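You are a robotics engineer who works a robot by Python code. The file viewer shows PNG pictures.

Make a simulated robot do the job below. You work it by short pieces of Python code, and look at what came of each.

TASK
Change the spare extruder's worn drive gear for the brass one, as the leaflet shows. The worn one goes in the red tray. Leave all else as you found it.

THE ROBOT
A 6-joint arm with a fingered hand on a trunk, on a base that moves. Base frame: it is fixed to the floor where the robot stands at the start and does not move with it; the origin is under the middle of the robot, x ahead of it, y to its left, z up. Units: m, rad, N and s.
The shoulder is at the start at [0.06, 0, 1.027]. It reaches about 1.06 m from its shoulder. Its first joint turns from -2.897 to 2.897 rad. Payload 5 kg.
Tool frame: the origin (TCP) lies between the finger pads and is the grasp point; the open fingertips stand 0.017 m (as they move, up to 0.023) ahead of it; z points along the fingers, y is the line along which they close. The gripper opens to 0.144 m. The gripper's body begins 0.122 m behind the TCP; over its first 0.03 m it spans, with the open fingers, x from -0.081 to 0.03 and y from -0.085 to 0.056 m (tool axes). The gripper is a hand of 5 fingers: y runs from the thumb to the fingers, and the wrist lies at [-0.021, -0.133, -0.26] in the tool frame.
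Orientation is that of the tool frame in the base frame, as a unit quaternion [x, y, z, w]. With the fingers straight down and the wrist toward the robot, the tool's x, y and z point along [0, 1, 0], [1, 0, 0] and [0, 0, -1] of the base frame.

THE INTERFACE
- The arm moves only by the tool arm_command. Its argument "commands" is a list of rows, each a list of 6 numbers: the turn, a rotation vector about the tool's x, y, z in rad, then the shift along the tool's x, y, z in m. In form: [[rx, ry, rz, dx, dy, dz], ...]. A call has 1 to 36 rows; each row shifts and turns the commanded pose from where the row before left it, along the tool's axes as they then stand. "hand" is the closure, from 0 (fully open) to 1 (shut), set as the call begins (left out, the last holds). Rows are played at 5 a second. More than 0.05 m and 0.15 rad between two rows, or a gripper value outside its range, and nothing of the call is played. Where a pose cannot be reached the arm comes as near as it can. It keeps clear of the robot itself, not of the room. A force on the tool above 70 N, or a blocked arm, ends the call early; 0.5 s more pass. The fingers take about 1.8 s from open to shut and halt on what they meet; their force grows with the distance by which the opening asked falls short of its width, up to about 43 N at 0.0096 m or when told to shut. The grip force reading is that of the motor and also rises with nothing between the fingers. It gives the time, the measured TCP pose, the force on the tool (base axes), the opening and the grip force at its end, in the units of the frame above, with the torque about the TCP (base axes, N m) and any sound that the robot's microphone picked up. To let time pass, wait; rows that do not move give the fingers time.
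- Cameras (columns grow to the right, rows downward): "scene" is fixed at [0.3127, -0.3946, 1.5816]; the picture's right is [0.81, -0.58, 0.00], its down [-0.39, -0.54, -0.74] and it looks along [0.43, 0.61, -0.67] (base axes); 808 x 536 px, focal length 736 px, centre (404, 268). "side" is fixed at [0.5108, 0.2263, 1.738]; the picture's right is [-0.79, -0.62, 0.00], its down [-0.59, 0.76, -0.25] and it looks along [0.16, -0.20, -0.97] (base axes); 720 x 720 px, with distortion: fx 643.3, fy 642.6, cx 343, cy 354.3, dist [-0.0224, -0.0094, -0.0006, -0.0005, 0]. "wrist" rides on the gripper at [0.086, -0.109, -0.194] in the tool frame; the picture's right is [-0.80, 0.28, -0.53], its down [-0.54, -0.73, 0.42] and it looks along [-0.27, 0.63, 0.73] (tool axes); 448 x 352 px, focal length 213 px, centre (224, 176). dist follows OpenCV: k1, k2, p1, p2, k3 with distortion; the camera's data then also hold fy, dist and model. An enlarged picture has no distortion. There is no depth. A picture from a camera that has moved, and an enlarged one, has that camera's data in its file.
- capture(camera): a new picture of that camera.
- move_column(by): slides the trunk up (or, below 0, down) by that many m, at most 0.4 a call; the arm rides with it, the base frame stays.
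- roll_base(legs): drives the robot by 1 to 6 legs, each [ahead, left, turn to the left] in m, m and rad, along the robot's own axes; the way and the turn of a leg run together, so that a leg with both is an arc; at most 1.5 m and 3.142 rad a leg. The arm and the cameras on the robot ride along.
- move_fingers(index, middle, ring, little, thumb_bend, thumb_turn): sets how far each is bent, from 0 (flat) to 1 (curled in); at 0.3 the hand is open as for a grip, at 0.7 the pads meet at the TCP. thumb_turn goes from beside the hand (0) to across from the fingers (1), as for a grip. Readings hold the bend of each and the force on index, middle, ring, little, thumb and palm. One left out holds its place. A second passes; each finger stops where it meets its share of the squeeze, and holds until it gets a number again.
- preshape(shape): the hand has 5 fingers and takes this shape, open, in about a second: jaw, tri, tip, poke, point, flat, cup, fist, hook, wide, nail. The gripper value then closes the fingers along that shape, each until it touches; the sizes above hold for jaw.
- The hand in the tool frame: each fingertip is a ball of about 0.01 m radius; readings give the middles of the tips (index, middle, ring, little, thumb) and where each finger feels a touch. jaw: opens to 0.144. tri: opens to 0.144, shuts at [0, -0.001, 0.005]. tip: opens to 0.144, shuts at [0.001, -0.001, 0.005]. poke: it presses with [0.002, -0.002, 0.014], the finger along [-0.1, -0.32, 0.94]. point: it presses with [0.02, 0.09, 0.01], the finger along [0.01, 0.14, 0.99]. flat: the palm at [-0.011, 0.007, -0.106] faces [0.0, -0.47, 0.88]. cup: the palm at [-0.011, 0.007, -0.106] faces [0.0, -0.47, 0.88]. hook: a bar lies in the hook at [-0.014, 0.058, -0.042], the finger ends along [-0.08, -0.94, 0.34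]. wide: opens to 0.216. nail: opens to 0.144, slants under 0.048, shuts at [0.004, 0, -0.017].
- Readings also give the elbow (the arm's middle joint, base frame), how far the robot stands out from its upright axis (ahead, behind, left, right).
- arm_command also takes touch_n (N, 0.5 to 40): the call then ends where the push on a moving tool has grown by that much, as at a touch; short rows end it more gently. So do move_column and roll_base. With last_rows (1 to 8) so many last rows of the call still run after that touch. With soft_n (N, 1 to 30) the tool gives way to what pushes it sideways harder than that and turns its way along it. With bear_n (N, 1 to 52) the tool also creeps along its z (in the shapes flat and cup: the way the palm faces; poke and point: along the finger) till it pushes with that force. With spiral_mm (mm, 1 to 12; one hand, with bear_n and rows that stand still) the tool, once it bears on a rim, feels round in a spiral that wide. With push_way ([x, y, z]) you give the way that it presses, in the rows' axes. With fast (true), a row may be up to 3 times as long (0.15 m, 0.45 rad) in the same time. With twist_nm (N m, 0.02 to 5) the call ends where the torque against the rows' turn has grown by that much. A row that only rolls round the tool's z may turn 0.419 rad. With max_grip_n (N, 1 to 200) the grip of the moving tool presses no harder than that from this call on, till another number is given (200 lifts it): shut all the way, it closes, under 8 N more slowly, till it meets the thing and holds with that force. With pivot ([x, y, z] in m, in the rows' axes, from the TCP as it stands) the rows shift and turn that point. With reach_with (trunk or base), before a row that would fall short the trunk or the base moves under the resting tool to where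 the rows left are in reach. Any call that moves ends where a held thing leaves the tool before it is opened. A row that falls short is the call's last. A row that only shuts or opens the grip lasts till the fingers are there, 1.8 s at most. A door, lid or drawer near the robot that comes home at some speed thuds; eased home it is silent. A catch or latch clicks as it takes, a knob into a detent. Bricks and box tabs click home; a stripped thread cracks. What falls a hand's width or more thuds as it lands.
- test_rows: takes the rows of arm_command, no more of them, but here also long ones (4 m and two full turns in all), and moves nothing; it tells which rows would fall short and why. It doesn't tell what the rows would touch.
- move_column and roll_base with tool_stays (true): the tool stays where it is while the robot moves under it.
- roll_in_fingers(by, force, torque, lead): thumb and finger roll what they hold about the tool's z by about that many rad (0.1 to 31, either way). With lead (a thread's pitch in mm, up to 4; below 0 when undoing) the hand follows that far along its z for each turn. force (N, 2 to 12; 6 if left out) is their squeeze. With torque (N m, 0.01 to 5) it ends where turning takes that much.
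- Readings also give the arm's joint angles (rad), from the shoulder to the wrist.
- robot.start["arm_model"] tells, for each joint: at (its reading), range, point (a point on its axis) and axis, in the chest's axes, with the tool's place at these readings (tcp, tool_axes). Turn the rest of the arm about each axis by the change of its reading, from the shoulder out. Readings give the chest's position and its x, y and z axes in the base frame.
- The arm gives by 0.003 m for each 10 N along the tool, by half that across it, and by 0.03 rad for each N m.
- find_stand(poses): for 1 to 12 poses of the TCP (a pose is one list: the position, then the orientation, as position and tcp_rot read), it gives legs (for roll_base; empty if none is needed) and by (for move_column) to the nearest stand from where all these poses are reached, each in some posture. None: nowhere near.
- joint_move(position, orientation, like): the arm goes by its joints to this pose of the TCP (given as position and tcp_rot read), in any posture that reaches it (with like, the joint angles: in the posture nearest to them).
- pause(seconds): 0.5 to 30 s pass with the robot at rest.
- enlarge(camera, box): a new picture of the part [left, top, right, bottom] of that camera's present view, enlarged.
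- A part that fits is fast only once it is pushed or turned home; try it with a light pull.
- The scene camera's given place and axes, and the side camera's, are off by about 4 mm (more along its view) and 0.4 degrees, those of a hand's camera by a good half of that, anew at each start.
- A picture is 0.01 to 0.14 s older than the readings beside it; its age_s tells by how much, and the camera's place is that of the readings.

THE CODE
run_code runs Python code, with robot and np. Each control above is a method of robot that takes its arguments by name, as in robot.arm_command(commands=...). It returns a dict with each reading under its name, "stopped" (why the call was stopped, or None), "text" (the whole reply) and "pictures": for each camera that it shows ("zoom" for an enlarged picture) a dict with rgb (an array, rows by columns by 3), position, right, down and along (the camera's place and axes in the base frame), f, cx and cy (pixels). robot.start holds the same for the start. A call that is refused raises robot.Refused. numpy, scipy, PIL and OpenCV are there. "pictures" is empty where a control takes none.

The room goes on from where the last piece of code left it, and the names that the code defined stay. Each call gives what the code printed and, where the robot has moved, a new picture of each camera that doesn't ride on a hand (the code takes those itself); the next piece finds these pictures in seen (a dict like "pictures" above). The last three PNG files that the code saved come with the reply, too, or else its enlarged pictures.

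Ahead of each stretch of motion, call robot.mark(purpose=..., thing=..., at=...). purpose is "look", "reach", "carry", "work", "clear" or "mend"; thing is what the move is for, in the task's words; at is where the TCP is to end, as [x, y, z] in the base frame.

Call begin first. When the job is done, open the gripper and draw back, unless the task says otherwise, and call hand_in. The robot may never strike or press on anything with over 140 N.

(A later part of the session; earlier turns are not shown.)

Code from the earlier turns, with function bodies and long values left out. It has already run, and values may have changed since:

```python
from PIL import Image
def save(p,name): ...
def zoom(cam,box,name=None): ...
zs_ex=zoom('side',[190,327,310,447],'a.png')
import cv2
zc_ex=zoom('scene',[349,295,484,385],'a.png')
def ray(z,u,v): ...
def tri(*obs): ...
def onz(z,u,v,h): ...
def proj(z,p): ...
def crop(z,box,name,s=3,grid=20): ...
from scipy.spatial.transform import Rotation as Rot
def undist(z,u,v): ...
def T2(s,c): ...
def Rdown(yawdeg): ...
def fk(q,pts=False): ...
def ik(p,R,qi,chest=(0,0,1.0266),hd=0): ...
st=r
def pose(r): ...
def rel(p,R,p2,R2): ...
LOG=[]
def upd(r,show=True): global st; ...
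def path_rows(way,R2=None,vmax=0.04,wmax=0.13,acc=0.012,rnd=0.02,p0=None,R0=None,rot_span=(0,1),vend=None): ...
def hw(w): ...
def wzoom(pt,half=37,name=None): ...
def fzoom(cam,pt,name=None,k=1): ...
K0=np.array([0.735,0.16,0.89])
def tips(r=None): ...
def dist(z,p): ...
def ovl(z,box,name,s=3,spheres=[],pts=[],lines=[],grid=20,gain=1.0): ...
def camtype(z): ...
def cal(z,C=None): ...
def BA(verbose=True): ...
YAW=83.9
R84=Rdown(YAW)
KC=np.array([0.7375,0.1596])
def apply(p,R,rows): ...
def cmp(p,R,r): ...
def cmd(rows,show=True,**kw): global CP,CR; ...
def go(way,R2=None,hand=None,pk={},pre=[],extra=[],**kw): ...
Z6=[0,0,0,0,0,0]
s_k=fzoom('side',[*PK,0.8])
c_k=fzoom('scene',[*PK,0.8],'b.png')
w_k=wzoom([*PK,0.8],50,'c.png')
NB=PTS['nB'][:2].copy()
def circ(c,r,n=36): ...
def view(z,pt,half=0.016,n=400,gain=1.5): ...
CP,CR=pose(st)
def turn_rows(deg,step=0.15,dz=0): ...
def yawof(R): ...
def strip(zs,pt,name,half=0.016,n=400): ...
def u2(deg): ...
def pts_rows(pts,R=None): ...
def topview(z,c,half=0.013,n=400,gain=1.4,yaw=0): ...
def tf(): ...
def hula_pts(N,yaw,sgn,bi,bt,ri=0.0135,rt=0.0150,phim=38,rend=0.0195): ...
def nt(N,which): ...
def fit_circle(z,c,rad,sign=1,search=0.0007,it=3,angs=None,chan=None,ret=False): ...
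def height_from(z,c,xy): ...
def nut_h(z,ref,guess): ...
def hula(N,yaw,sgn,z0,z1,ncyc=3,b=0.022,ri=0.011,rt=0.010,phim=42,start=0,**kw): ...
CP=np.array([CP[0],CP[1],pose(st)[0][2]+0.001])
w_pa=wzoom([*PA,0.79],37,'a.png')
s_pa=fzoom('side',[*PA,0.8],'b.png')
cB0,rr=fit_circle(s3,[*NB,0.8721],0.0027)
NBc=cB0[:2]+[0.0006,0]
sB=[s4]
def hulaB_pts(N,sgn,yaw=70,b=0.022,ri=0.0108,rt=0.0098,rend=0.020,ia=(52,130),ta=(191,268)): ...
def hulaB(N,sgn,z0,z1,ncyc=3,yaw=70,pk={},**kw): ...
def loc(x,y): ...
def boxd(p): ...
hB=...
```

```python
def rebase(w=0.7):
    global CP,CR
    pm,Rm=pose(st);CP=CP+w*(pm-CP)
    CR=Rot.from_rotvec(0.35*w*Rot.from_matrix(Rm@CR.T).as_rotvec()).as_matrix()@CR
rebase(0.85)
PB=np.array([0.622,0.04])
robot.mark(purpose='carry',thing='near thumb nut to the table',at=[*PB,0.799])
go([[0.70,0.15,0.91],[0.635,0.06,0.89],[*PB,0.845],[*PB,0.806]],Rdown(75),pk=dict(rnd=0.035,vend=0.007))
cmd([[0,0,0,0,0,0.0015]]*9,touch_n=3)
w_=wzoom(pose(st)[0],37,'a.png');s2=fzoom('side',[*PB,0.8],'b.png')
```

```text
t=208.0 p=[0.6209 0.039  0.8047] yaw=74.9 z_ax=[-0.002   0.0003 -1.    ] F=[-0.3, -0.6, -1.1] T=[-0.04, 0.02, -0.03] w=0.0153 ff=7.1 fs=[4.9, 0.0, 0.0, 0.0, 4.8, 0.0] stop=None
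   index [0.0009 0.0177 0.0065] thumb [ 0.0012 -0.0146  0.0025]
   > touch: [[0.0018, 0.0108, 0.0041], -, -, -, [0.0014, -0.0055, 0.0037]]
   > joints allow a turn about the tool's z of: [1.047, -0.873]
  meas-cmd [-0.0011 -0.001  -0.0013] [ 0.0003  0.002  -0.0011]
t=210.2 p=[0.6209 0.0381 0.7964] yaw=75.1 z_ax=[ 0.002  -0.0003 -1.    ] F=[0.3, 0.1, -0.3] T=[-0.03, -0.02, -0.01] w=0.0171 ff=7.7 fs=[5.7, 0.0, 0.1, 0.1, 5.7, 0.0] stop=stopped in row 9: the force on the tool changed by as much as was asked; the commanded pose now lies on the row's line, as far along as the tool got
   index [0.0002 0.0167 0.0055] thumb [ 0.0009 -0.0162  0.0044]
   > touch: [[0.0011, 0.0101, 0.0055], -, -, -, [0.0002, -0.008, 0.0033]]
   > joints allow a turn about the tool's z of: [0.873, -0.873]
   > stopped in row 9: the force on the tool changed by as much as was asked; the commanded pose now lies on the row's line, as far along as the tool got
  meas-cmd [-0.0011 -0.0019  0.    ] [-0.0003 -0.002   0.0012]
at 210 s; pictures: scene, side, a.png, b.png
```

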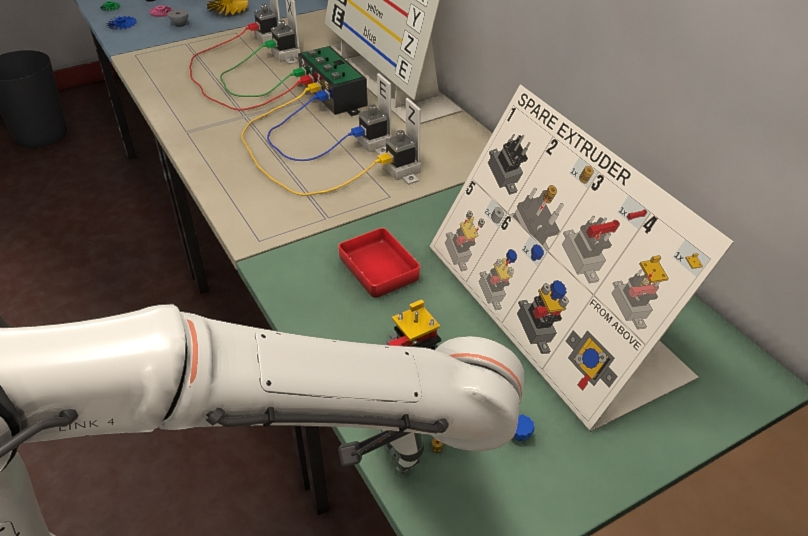

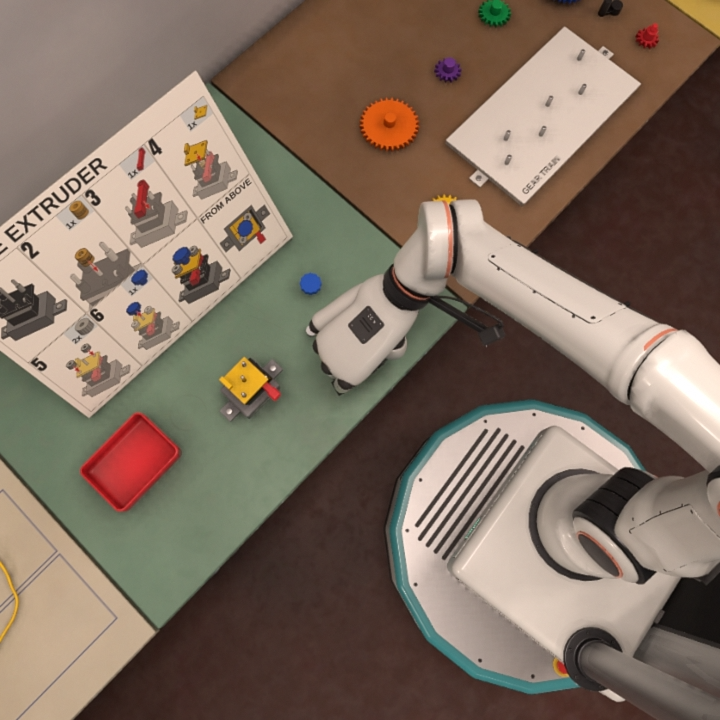

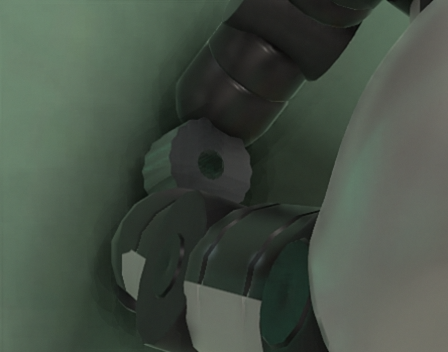

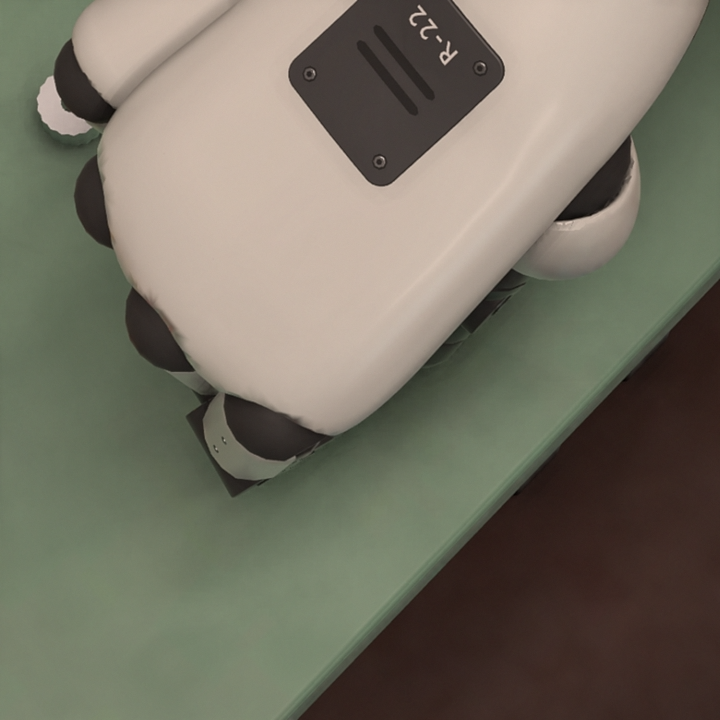

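```python
robot.mark(purpose='clear',thing='near thumb nut',at=[CP[0],CP[1],0.83])
cmd([Z6],hand=hw(0.027))
go([[CP[0],CP[1],0.83]],pk=dict(acc=0.008));rebase()
w_pb=wzoom([*PB,0.79],37,'a.png');s5=fzoom('side',K0,'b.png');c5=fzoom('scene',[0.735,0.16,0.85],'c.png')
```

```text
t=212.0 p=[0.6213 0.0391 0.7969] yaw=74.9 z_ax=[ 0.  0. -1.] F=[-0.4, 0.2, 4.6] T=[-0.07, 0.05, 0.0] w=0.0267 ff=0.0 fs=[1.4, 0.0, 0.0, 0.1, 2.5, 0.1] stop=None
   index [0.0006 0.0223 0.0057] thumb [ 0.0002 -0.0209  0.0044]
   > mean force: [-0.01, -0.17, 0.9]
   > touch: [[0.0051, 0.0251, 0.0176], -, -, -, [0.0061, -0.0249, 0.0169]]
   > joints allow a turn about the tool's z of: [0.873, -0.873]
  meas-cmd [-0.0007 -0.0009  0.0005] [ 0.     -0.     -0.0011]
t=213.3 p=[0.6214 0.0391 0.8317] yaw=75.1 z_ax=[ 0.002  -0.0003 -1.    ] F=[0.1, -0.1, 0.3] T=[0.01, -0.03, 0.02] w=0.0251 ff=0.0 fs=[0.0, 0.0, 0.0, 0.0, 0.1, 0.1] stop=None
   index [0.0011 0.024  0.006 ] thumb [ 0.0002 -0.0236  0.0041]
   > joints allow a turn about the tool's z of: [1.047, -0.698]
  meas-cmd [-0.0006 -0.0009  0.0017] [-0.0003 -0.002   0.0012]
at 213 s; pictures: scene, side, a.png, b.png, c.png
```

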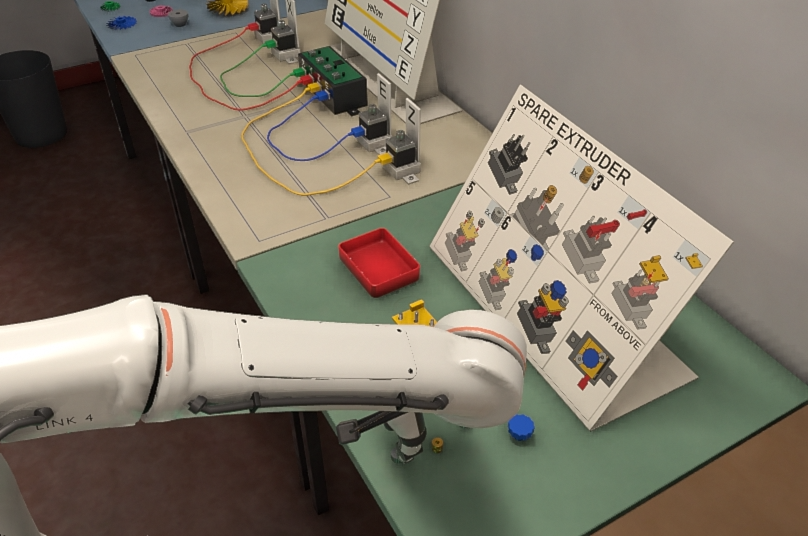

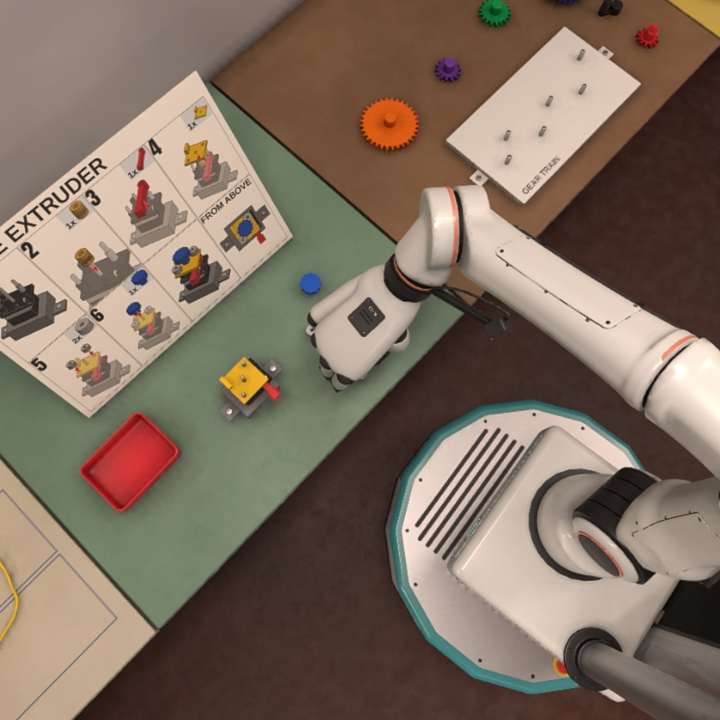

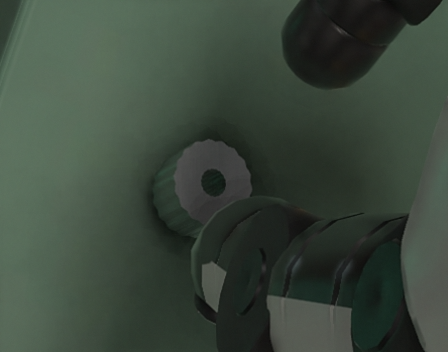

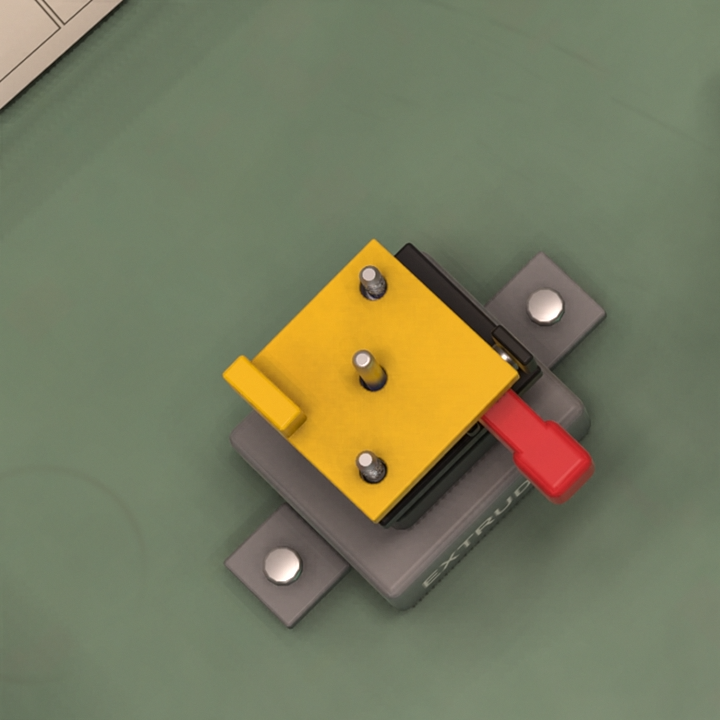

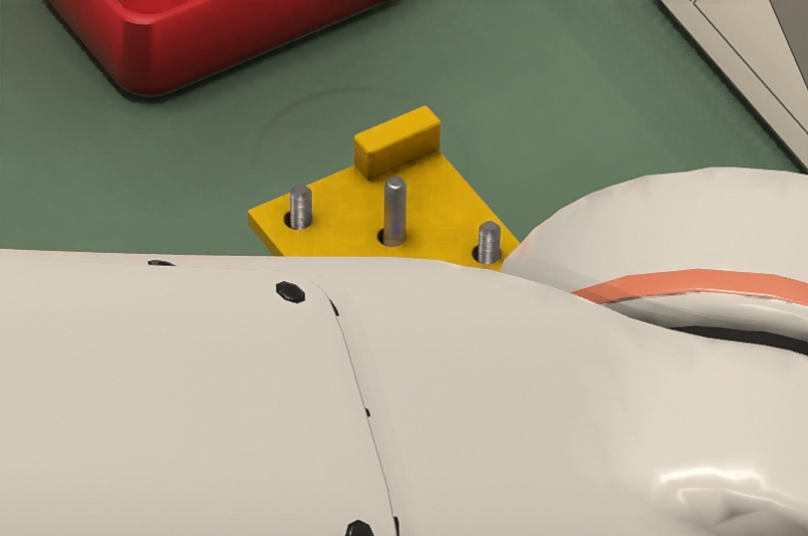

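```python
cpa,r1=fit_circle(s_pa,onz(cal(s_pa),371,354,0.793),0.0027);cpw,r2=fit_circle(w_pa,onz(cal(w_pa),222,194,0.793),0.0027)
print(cpa,r1,cpw,r2)
print('nutA top',tri((cal(s_pa),*proj(cal(s_pa),cpa)),(cal(w_pa),*proj(cal(w_pa),cpw))))
print('knob top',tri((cal(c_k),375,257),(cal(w_k),219,174)))
for k,(a,b) in {'shaft':((362,358),(395,182)),'studB':((365,460),(300,190)),'studA':((369,274),(489,227))}.items():
    print(k,tri((cal(s5),*a),(cal(c5),*b)))
for nm,(a,b) in {'deckA':((361,183),(552,261)),'deckF':((493,311),(385,334))}.items():
    print(nm,tri((cal(zs_ex),*a),(cal(zc_ex),*b)))
ovl(w_pa,(130,120,290,270),'a.png',5,gain=2.0)
ovl(w_pb,(130,120,290,270),'b.png',5,gain=2.0)
ovl(zc_ex,(200,160,580,400),'c.png',3,gain=2.0)
```

```text
[0.7225 0.031  0.793 ] 0.002777756773037592 [0.7226 0.0301 0.793 ] 0.0027770715214877157
nutA top (array([0.723 , 0.0306, 0.7918]), [array([ 0.0002, -0.0001,  0.0001]), array([-0.0002,  0.0001, -0.0001])])
knob top (array([ 0.7695, -0.0249,  0.8036]), [array([ 0.0003, -0.0009, -0.0003]), array([-0.0003,  0.0009,  0.0003])])
shaft (array([0.7374, 0.1596, 0.8766]), [array([-0.0001,  0.    , -0.    ]), array([ 0.0001, -0.    ,  0.    ])])
studB (array([0.7237, 0.1769, 0.8679]), [array([-0.,  0., -0.]), array([ 0., -0.,  0.])])
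studA (array([0.7512, 0.1426, 0.8681]), [array([-0.0001,  0.    , -0.    ]), array([ 0.0001, -0.    ,  0.    ])])
deckA (array([0.7566, 0.1279, 0.8396]), [array([ 0., -0.,  0.]), array([-0.,  0., -0.])])
deckF (array([0.7119, 0.1326, 0.8394]), [array([ 0.0005, -0.0002,  0.0001]), array([-0.0005,  0.0002, -0.0001])])
at 213 s; pictures: a.png, b.png, c.png
```

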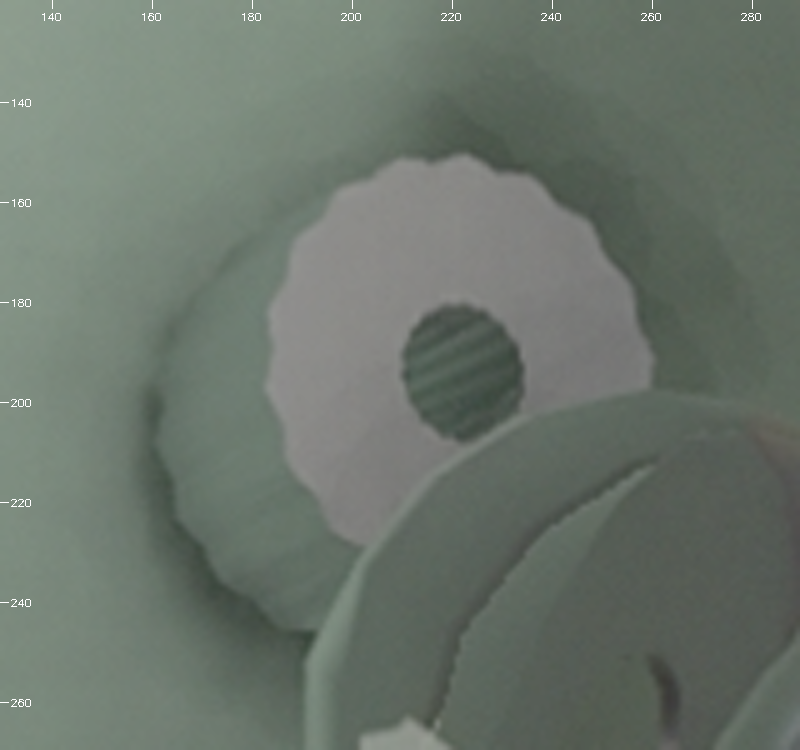

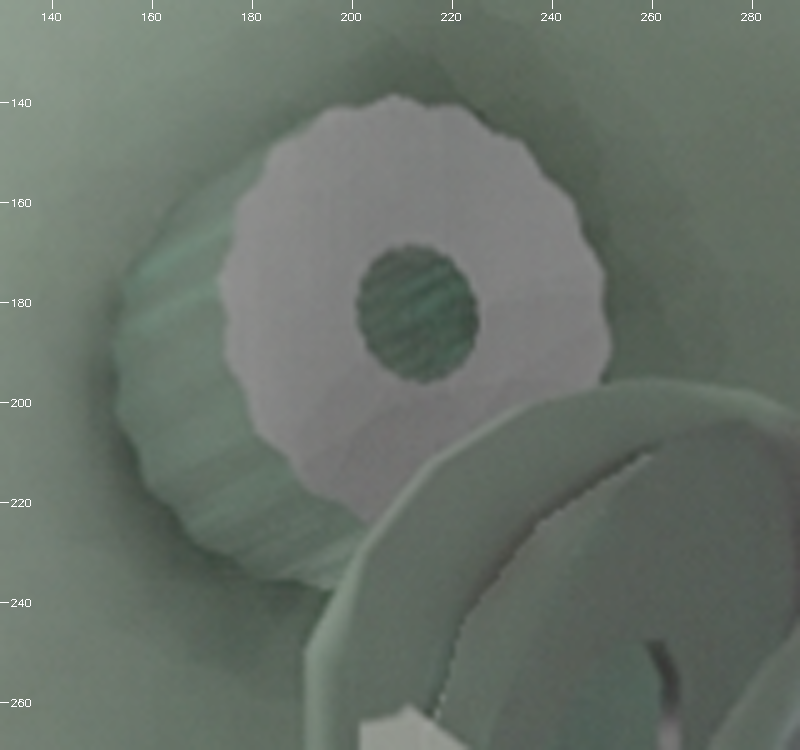

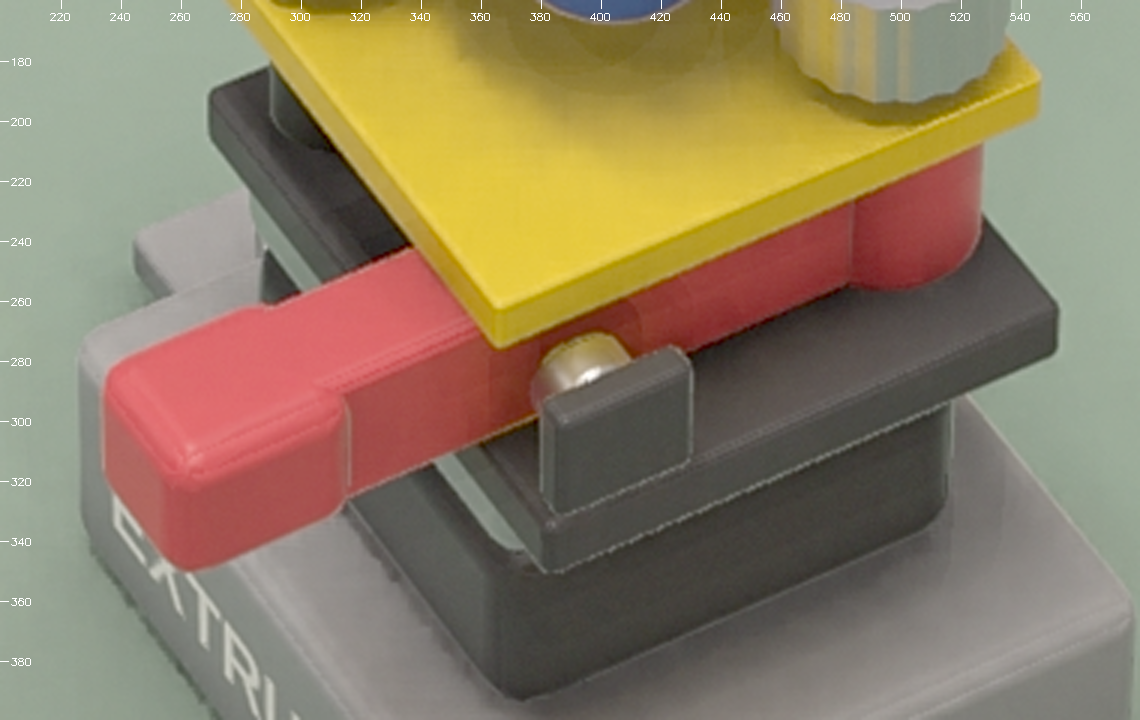

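```python
SH=np.array([0.7374,0.1596]);STA=np.array([0.7513,0.1426]);STB=np.array([0.7237,0.1769])
cc=[onz(cal(s5),u,v,0.859) for u,v in ((374,239),(518,375),(373,520))];print(cc,(cc[0]+cc[2])/2)
CC=((cc[0]+cc[2])/2)[:2];d=cc[2]-cc[1];print(np.degrees(np.arctan2(d[1],d[0])))
robot.mark(purpose='reach',thing='yellow cover',at=[*CC,0.8616])
g=CC+[0.001,0]
go([[0.65,0.075,0.915],[*g,0.915],[*g,0.876]],R84,hand=hw(0.06),pk=dict(rnd=[0.05,0.028],vend=0.006,rot_span=(0.05,0.85)));rebase(0.5)
go([[*g,0.8616]],pk=dict(acc=0.003,vmax=0.004),touch_n=3)
w_=wzoom([*CC,0.857],60,'a.png');s2=fzoom('side',K0,'b.png');c2=fzoom('scene',[0.735,0.16,0.86],'c.png')
c_pa=fzoom('scene',[0.695,0.028,0.79])
```

```text
[array([0.7584, 0.1344, 0.859 ]), array([0.7107, 0.1389, 0.859 ]), array([0.7153, 0.186 , 0.859 ])] [0.7369 0.1602 0.859 ]
84.3574166971647
t=216.5 p=[0.7372 0.1608 0.8763] yaw=83.8 z_ax=[ 0.0019 -0.0021 -1.    ] F=[-0.2, 0.2, 0.5] T=[0.01, -0.03, -0.04] w=0.0597 ff=0.0 fs=[0.0, 0.1, 0.0, 0.0, 0.0, 0.0] stop=None
   index [-0.0006  0.0405  0.0054] thumb [-0.0002 -0.0419  0.0037]
   > joints allow a turn about the tool's z of: [3.665, -0.873]
  meas-cmd [-0.0007  0.0006  0.0003] [-0.0021 -0.0019 -0.0015]
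t=217.8 p=[0.7368 0.1591 0.8603] yaw=83.8 z_ax=[ 0.0019 -0.0021 -1.    ] F=[-0.4, 0.5, -0.4] T=[0.0, 0.0, 0.03] w=0.0597 ff=0.0 fs=[0.1, 0.0, 0.0, 0.0, 0.1, 0.0] stop=None
   index [-0.0006  0.0405  0.0054] thumb [-0.0002 -0.0419  0.0037]
   > joints allow a turn about the tool's z of: [1.047, -0.873]
  meas-cmd [-0.0011 -0.0011 -0.0013] [-0.0017 -0.0016 -0.0013]
at 218 s; pictures: scene, side, a.png, b.png, c.png
```

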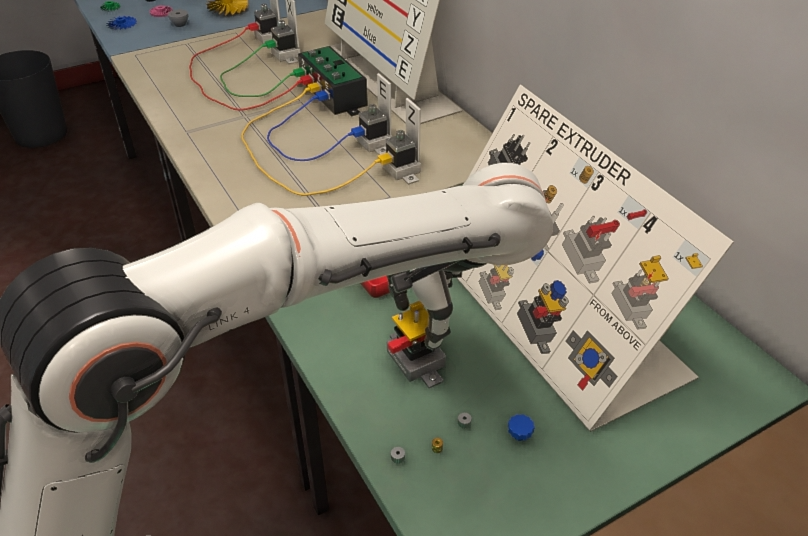

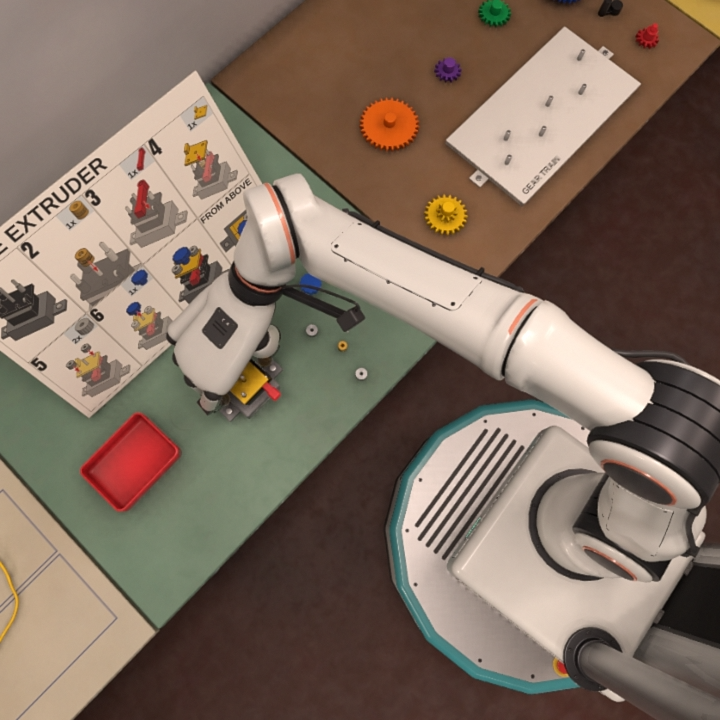

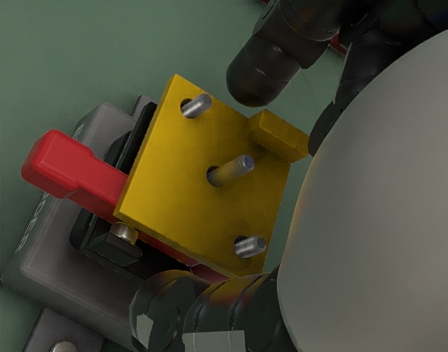

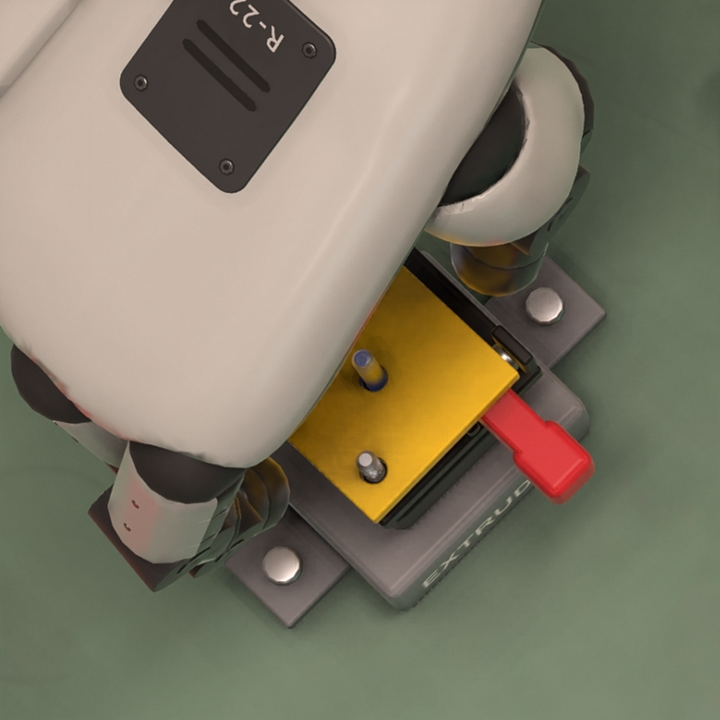

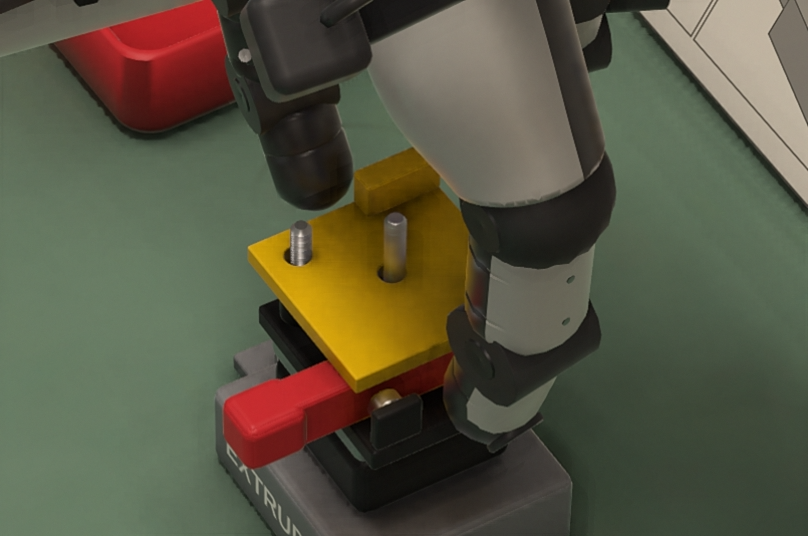

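```python
cmd(pts_rows([CP+[0.0003,0.0008,0.0008]])+[Z6]*6,hand=1.0,max_grip_n=10)
cov_grasp=st;w_cg=wzoom([*CC,0.857],60,'a.png');s_cg=fzoom('side',K0);c_cg=fzoom('scene',[0.735,0.16,0.86])
robot.mark(purpose='work',thing='lift the yellow cover off',at=[*CC,0.893])
cmd([[0,0,0,0,0,-d] for d in (0.002,0.003,0.004,0.005,0.005,0.005,0.005,0.003)],touch_n=5)
w_cl=wzoom(pose(st)[0]-[0,0,0.005],60,'b.png');c2=fzoom('scene',[0.735,0.16,0.86],'c.png')
```

```text
t=219.7 p=[0.7379 0.1591 0.8626] yaw=83.8 z_ax=[ 0.0019 -0.0021 -1.    ] F=[-0.2, -0.7, -0.6] T=[0.0, -0.02, 0.0] w=0.0444 ff=10.1 fs=[7.5, 0.0, 0.0, 0.0, 8.2, 0.0] stop=None
   index [-0.0005  0.0321  0.0048] thumb [-0.0007 -0.0327  0.0041]
   > mean force: [-0.11, -0.47, -0.01]
   > touch: [[0.0, 0.025, 0.0048], -, -, -, [0.0009, -0.0234, 0.0048]]
   > joints allow a turn about the tool's z of: [1.047, -0.873]
  meas-cmd [-0.0003 -0.0019  0.0002] [-0.0017 -0.0016 -0.0013]
t=221.6 p=[0.7397 0.1588 0.8934] yaw=83.8 z_ax=[ 0.0039 -0.0022 -1.    ] F=[-0.8, 0.7, -0.1] T=[0.01, -0.01, -0.03] w=0.0454 ff=9.8 fs=[8.9, 0.0, 0.1, 0.0, 8.9, 0.0] stop=None
   index [-0.0005  0.0321  0.0048] thumb [-0.0007 -0.0327  0.0041]
   > touch: [[0.0006, 0.0248, 0.0053], -, -, -, [0.0006, -0.0229, 0.0042]]
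   > joints allow a turn about the tool's z of: [3.665, -0.698]
  meas-cmd [ 0.0015 -0.0022 -0.001 ] [-0.0018 -0.0036 -0.0013]
at 222 s; pictures: scene, side, a.png, b.png, c.png
```

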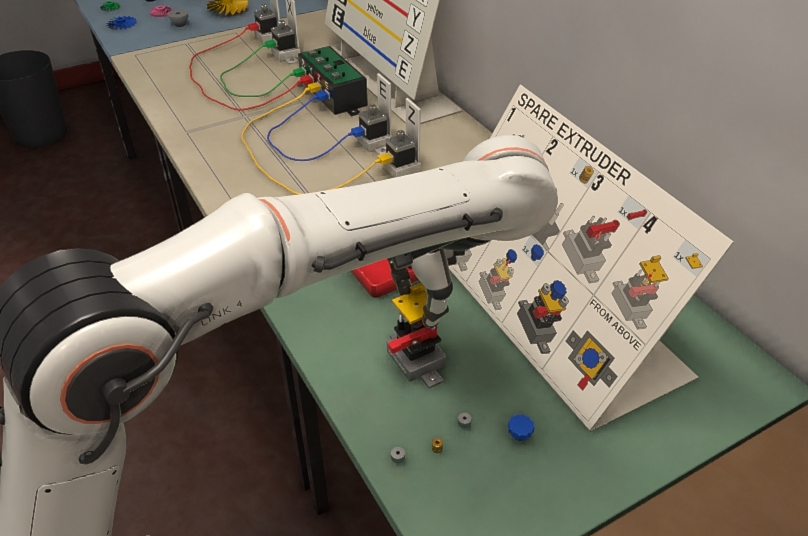

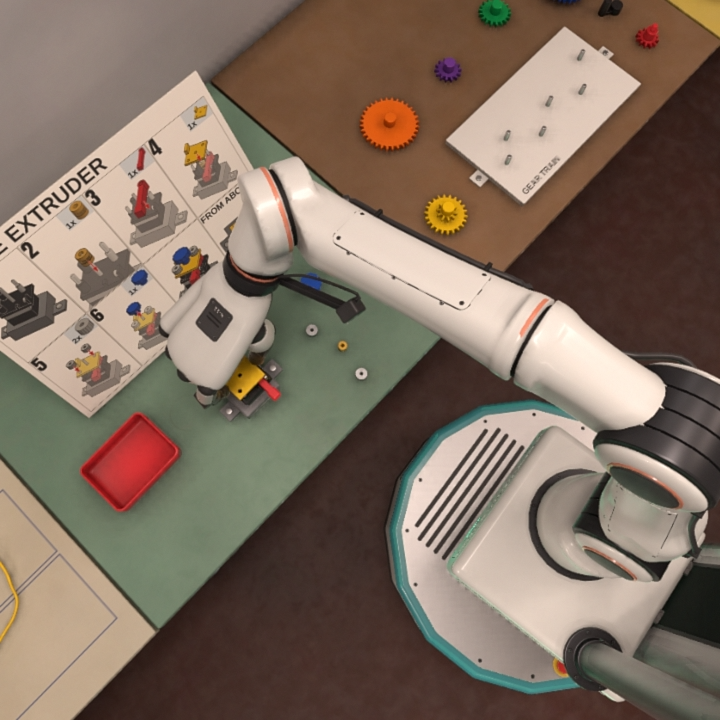

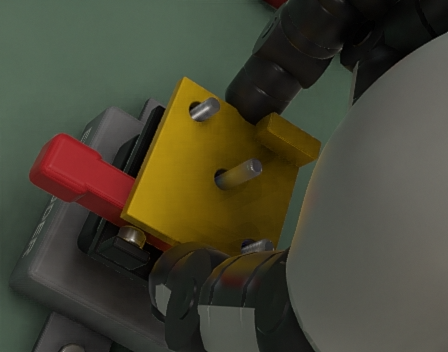

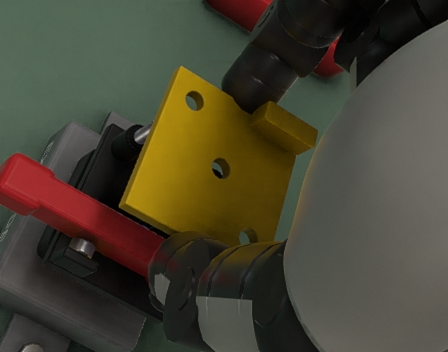

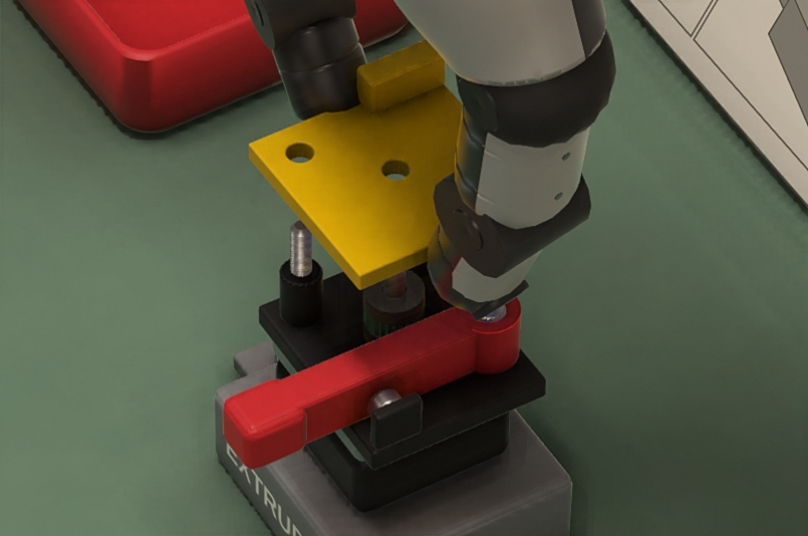

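```python
c_k2=fzoom('scene',[0.77,-0.025,0.8]);s_all=fzoom('side',[0.675,0.03,0.79]);c_all=fzoom('scene',[0.675,0.03,0.79])
def stereo_circle(z1,z2,c,rad,sign=1,search=0.0009):
    c=np.array(c,float)
    for i in range(3):
        a,r1=fit_circle(z1,c,rad,sign,search);b,r2=fit_circle(z2,c,rad,sign,search)
        c,res=tri((cal(z1),*proj(cal(z1),a)),(cal(z2),*proj(cal(z2),b)))
    return c,r1,r2,res[0]
print('nutA',stereo_circle(s_all,c_all,[0.723,0.0306,0.7918],0.0027))
print('gear',stereo_circle(s_all,c_all,[0.6697,0.022,0.7958],0.007,-1))
print('nutB',stereo_circle(s_all,c_all,[*onz(cal(w_pb),213,182,0.792)],0.0027,1,0.0014))
kc=np.array([0.769,-0.025,0.8045])
ims=[topview(z,kc,half=0.024) for z in (c_k2,s_k,w_k)]
for im in ims: cv2.circle(im,(200,200),int(0.0165/0.048*400),(0,255,0),1)
Image.fromarray(np.hstack(ims)).save('a.png');save(c_all,'b.png')
c_,r_=fit_circle(s2,[*CC,0.859],0.003)
s6=fzoom('side',K0,'c.png')
print('hole',tri((cal(c2),395,170),(cal(w_cl),221,168)),pose(st)[0])
```

```text
nutA (array([0.722 , 0.0314, 0.7948]), np.float64(0.002773714663919098), np.float64(0.002771420100184652), array([-0.0001,  0.0001, -0.    ]))
gear (array([0.6697, 0.022 , 0.7955]), np.float64(0.006722350284562461), np.float64(0.0067264325082056564), array([-0.0001,  0.    , -0.    ]))
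nutB (array([0.6203, 0.0393, 0.7948]), np.float64(0.002769626269009508), np.float64(0.0027668535332969553), array([-0.0001,  0.    , -0.    ]))
hole (array([0.7396, 0.1616, 0.8891]), [array([ 0.0007, -0.0003,  0.0002]), array([-0.0007,  0.0003, -0.0002])]) [0.7397 0.1588 0.8934]
at 222 s; pictures: a.png, b.png, c.png
```

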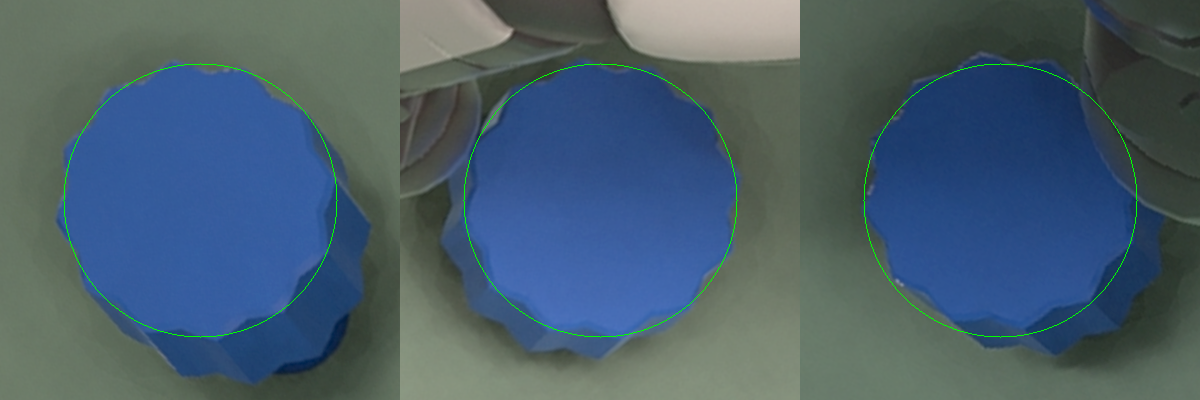

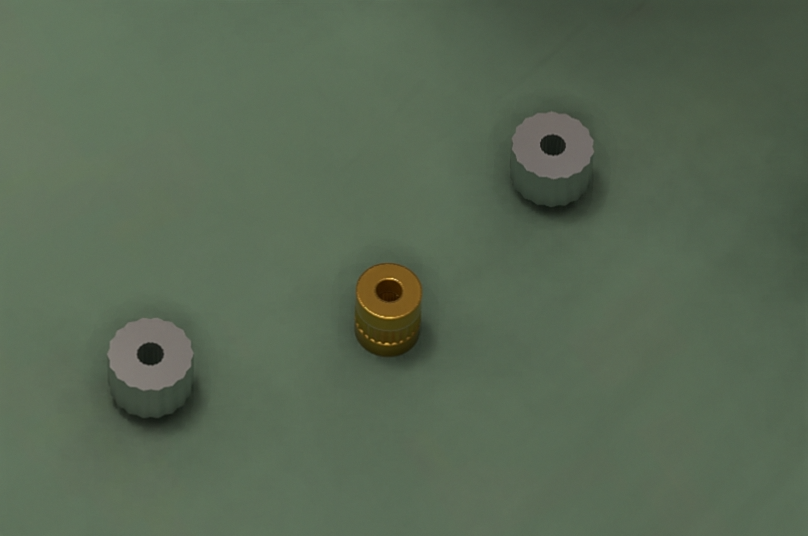

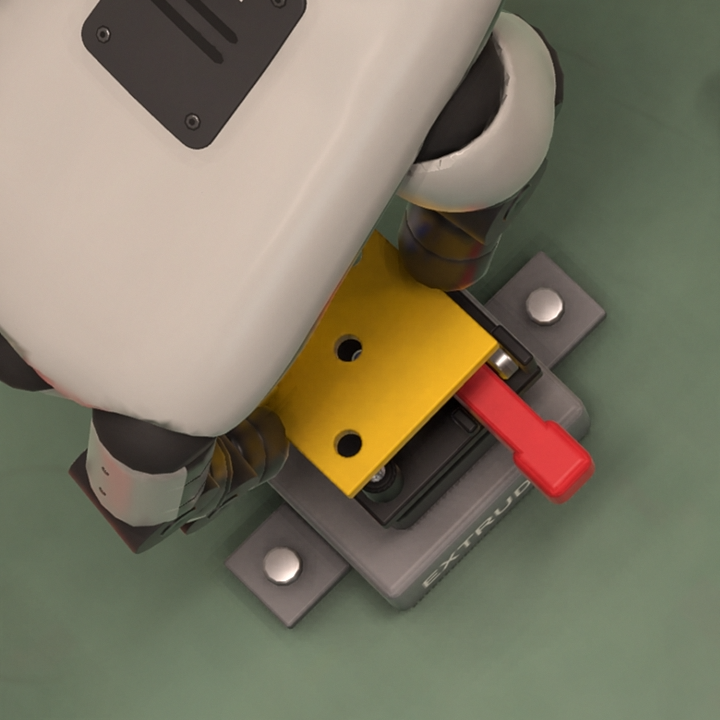

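```python
rebase(0.7)
PC=np.array([0.7692,-0.0268])
robot.mark(purpose='carry',thing='yellow cover onto the parked knob',at=[*PC,0.813])
go([[0.745,0.13,0.905],[0.765,0.01,0.885],[*PC,0.85],[*PC,0.823]],R84,pk=dict(rnd=[0.03,0.04,0.02],vend=0.007))
c2=fzoom('scene',[*PC,0.81],'a.png');s2=fzoom('side',[*PC,0.81],'b.png');w_=wzoom([*PC,0.815],60,'c.png')
```

```text
t=224.0 p=[ 0.7679 -0.0255  0.8224] yaw=83.8 z_ax=[ 0.002  -0.0001 -1.    ] F=[0.3, 0.4, -0.3] T=[0.0, -0.02, -0.02] w=0.0454 ff=9.8 fs=[8.6, 0.0, 0.0, 0.1, 8.4, 0.0] stop=None
   index [-0.0005  0.0321  0.0048] thumb [ 0.0016 -0.0318  0.0046]
   > touch: [[0.0003, 0.0254, 0.005], -, -, -, [0.0006, -0.0229, 0.0043]]
   > joints allow a turn about the tool's z of: [1.396, -0.524]
  meas-cmd [-0.0013  0.0013 -0.0006] [-0.0001 -0.002  -0.0015]
at 224 s; pictures: scene, side, a.png, b.png, c.png
```

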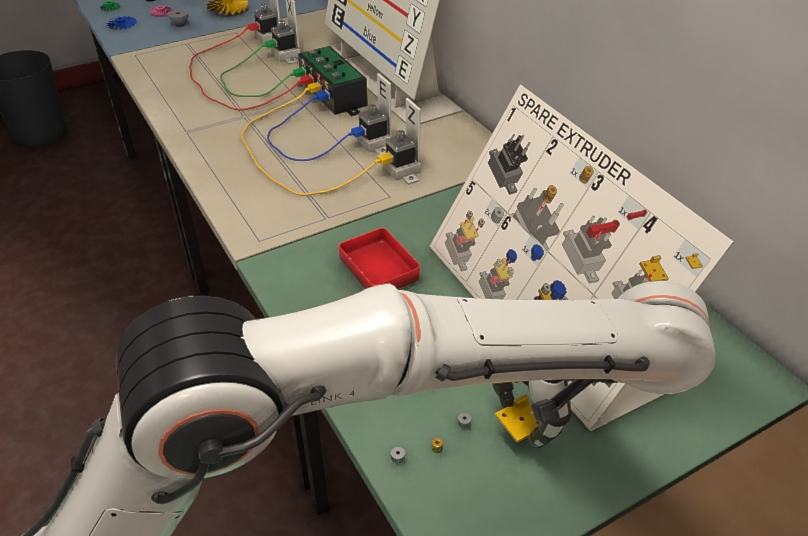

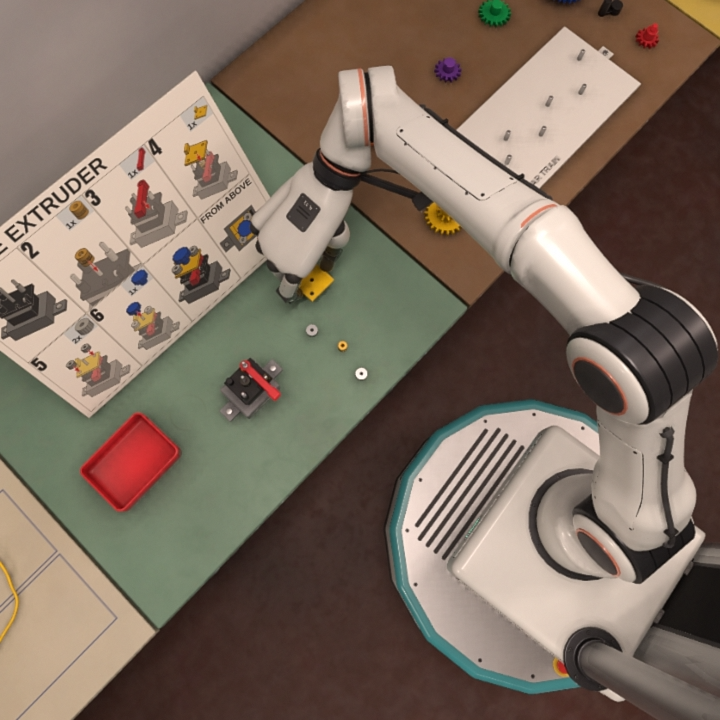

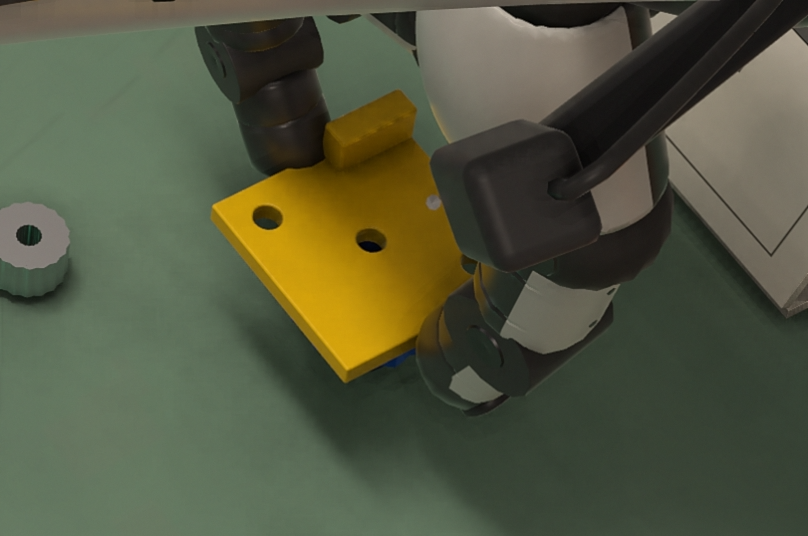

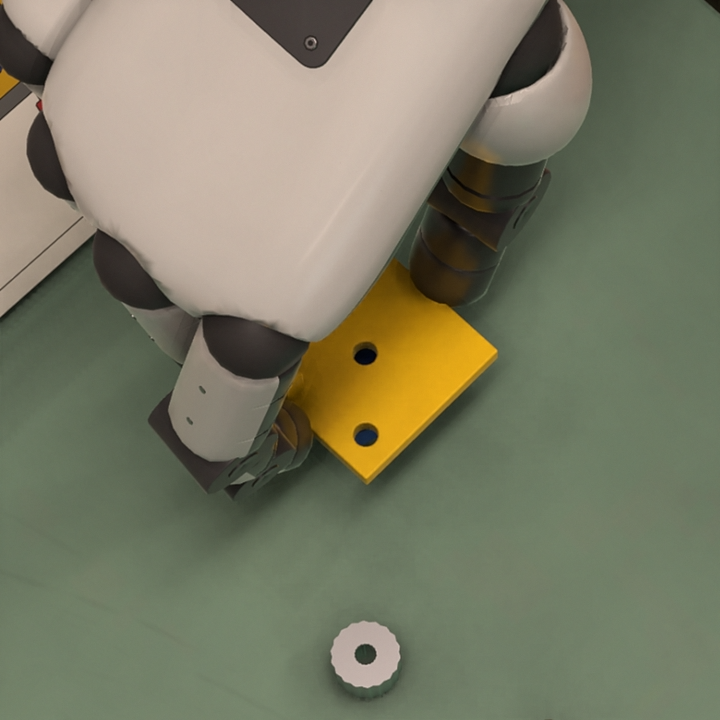

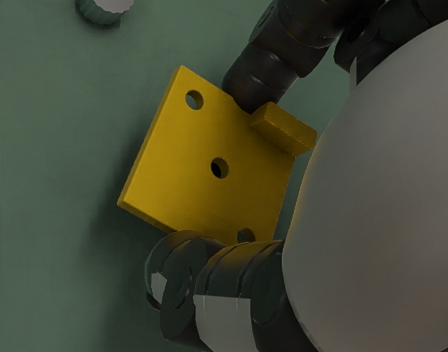

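```python
h0=stereo_circle(s2,c2,tri((cal(s2),365,353),(cal(c2),371,240))[0],0.0031);h1=stereo_circle(s2,c2,tri((cal(s2),365,434),(cal(c2),267,216))[0],0.0031)
print(h0,h1);print('front corner',tri((cal(s2),498,352),(cal(c2),346,372))[0],'B corner',tri((cal(s2),366,479),(cal(c2),212,206))[0])
want=np.array([0.7692,-0.0244])-[0.0015,0.002]
d=want-h0[0][:2];print(d)
d=d if np.linalg.norm(d)>0.001 else d*0
cmd(pts_rows([CP+[*(d*0.5),-0.002],CP+[*d,-0.004]]+[CP+[*d,-0.004-0.001*k] for k in range(1,11)]),touch_n=2)
c2=fzoom('scene',[*PC,0.81],'a.png');s2=fzoom('side',[*PC,0.81],'b.png')
h0=stereo_circle(s2,c2,h0[0]+(pose(st)[0]-pose(LOG[-2])[0]),0.0031,search=0.0013);print(h0)
```

```text
(array([ 0.766 , -0.0256,  0.8207]), np.float64(0.003167286457665447), np.float64(0.0031043296506201995), array([-0.0002,  0.0001, -0.0001])) (array([ 0.7522, -0.0086,  0.8208]), np.float64(0.0031878765382646087), np.float64(0.0031644448482424713), array([-0.0001,  0.0001, -0.    ]))
front corner [ 0.7395 -0.0468  0.8202] B corner [0.7447 0.0005 0.8204]
[ 0.0017 -0.0008]
t=226.8 p=[ 0.7718 -0.0284  0.8139] yaw=83.8 z_ax=[ 0.0019 -0.0021 -1.    ] F=[-0.2, 0.1, 0.7] T=[0.01, 0.05, -0.04] w=0.0454 ff=10.0 fs=[8.3, 0.0, 0.1, 0.0, 8.4, 0.0] stop=stopped in row 11: the force on the tool changed by as much as was asked; the commanded pose now lies on the row's line, as far along as the tool got
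   index [-0.0005  0.0321  0.0048] thumb [-0.0002 -0.0322  0.004 ]
   > touch: [[-0.0003, 0.0249, 0.0046], -, -, -, [-0.001, -0.0228, 0.0043]]
   > joints allow a turn about the tool's z of: [1.222, -0.524]
   > stopped in row 11: the force on the tool changed by as much as was asked; the commanded pose now lies on the row's line, as far along as the tool got
  meas-cmd [ 0.0009 -0.0008  0.    ] [-0.0021 -0.0019 -0.0015]
(array([ 0.7697, -0.028 ,  0.8106]), np.float64(0.003164548375149182), np.float64(0.0031325904274501237), array([-0.0002,  0.0001, -0.0001]))
at 227 s; pictures: scene, side, a.png, b.png
```

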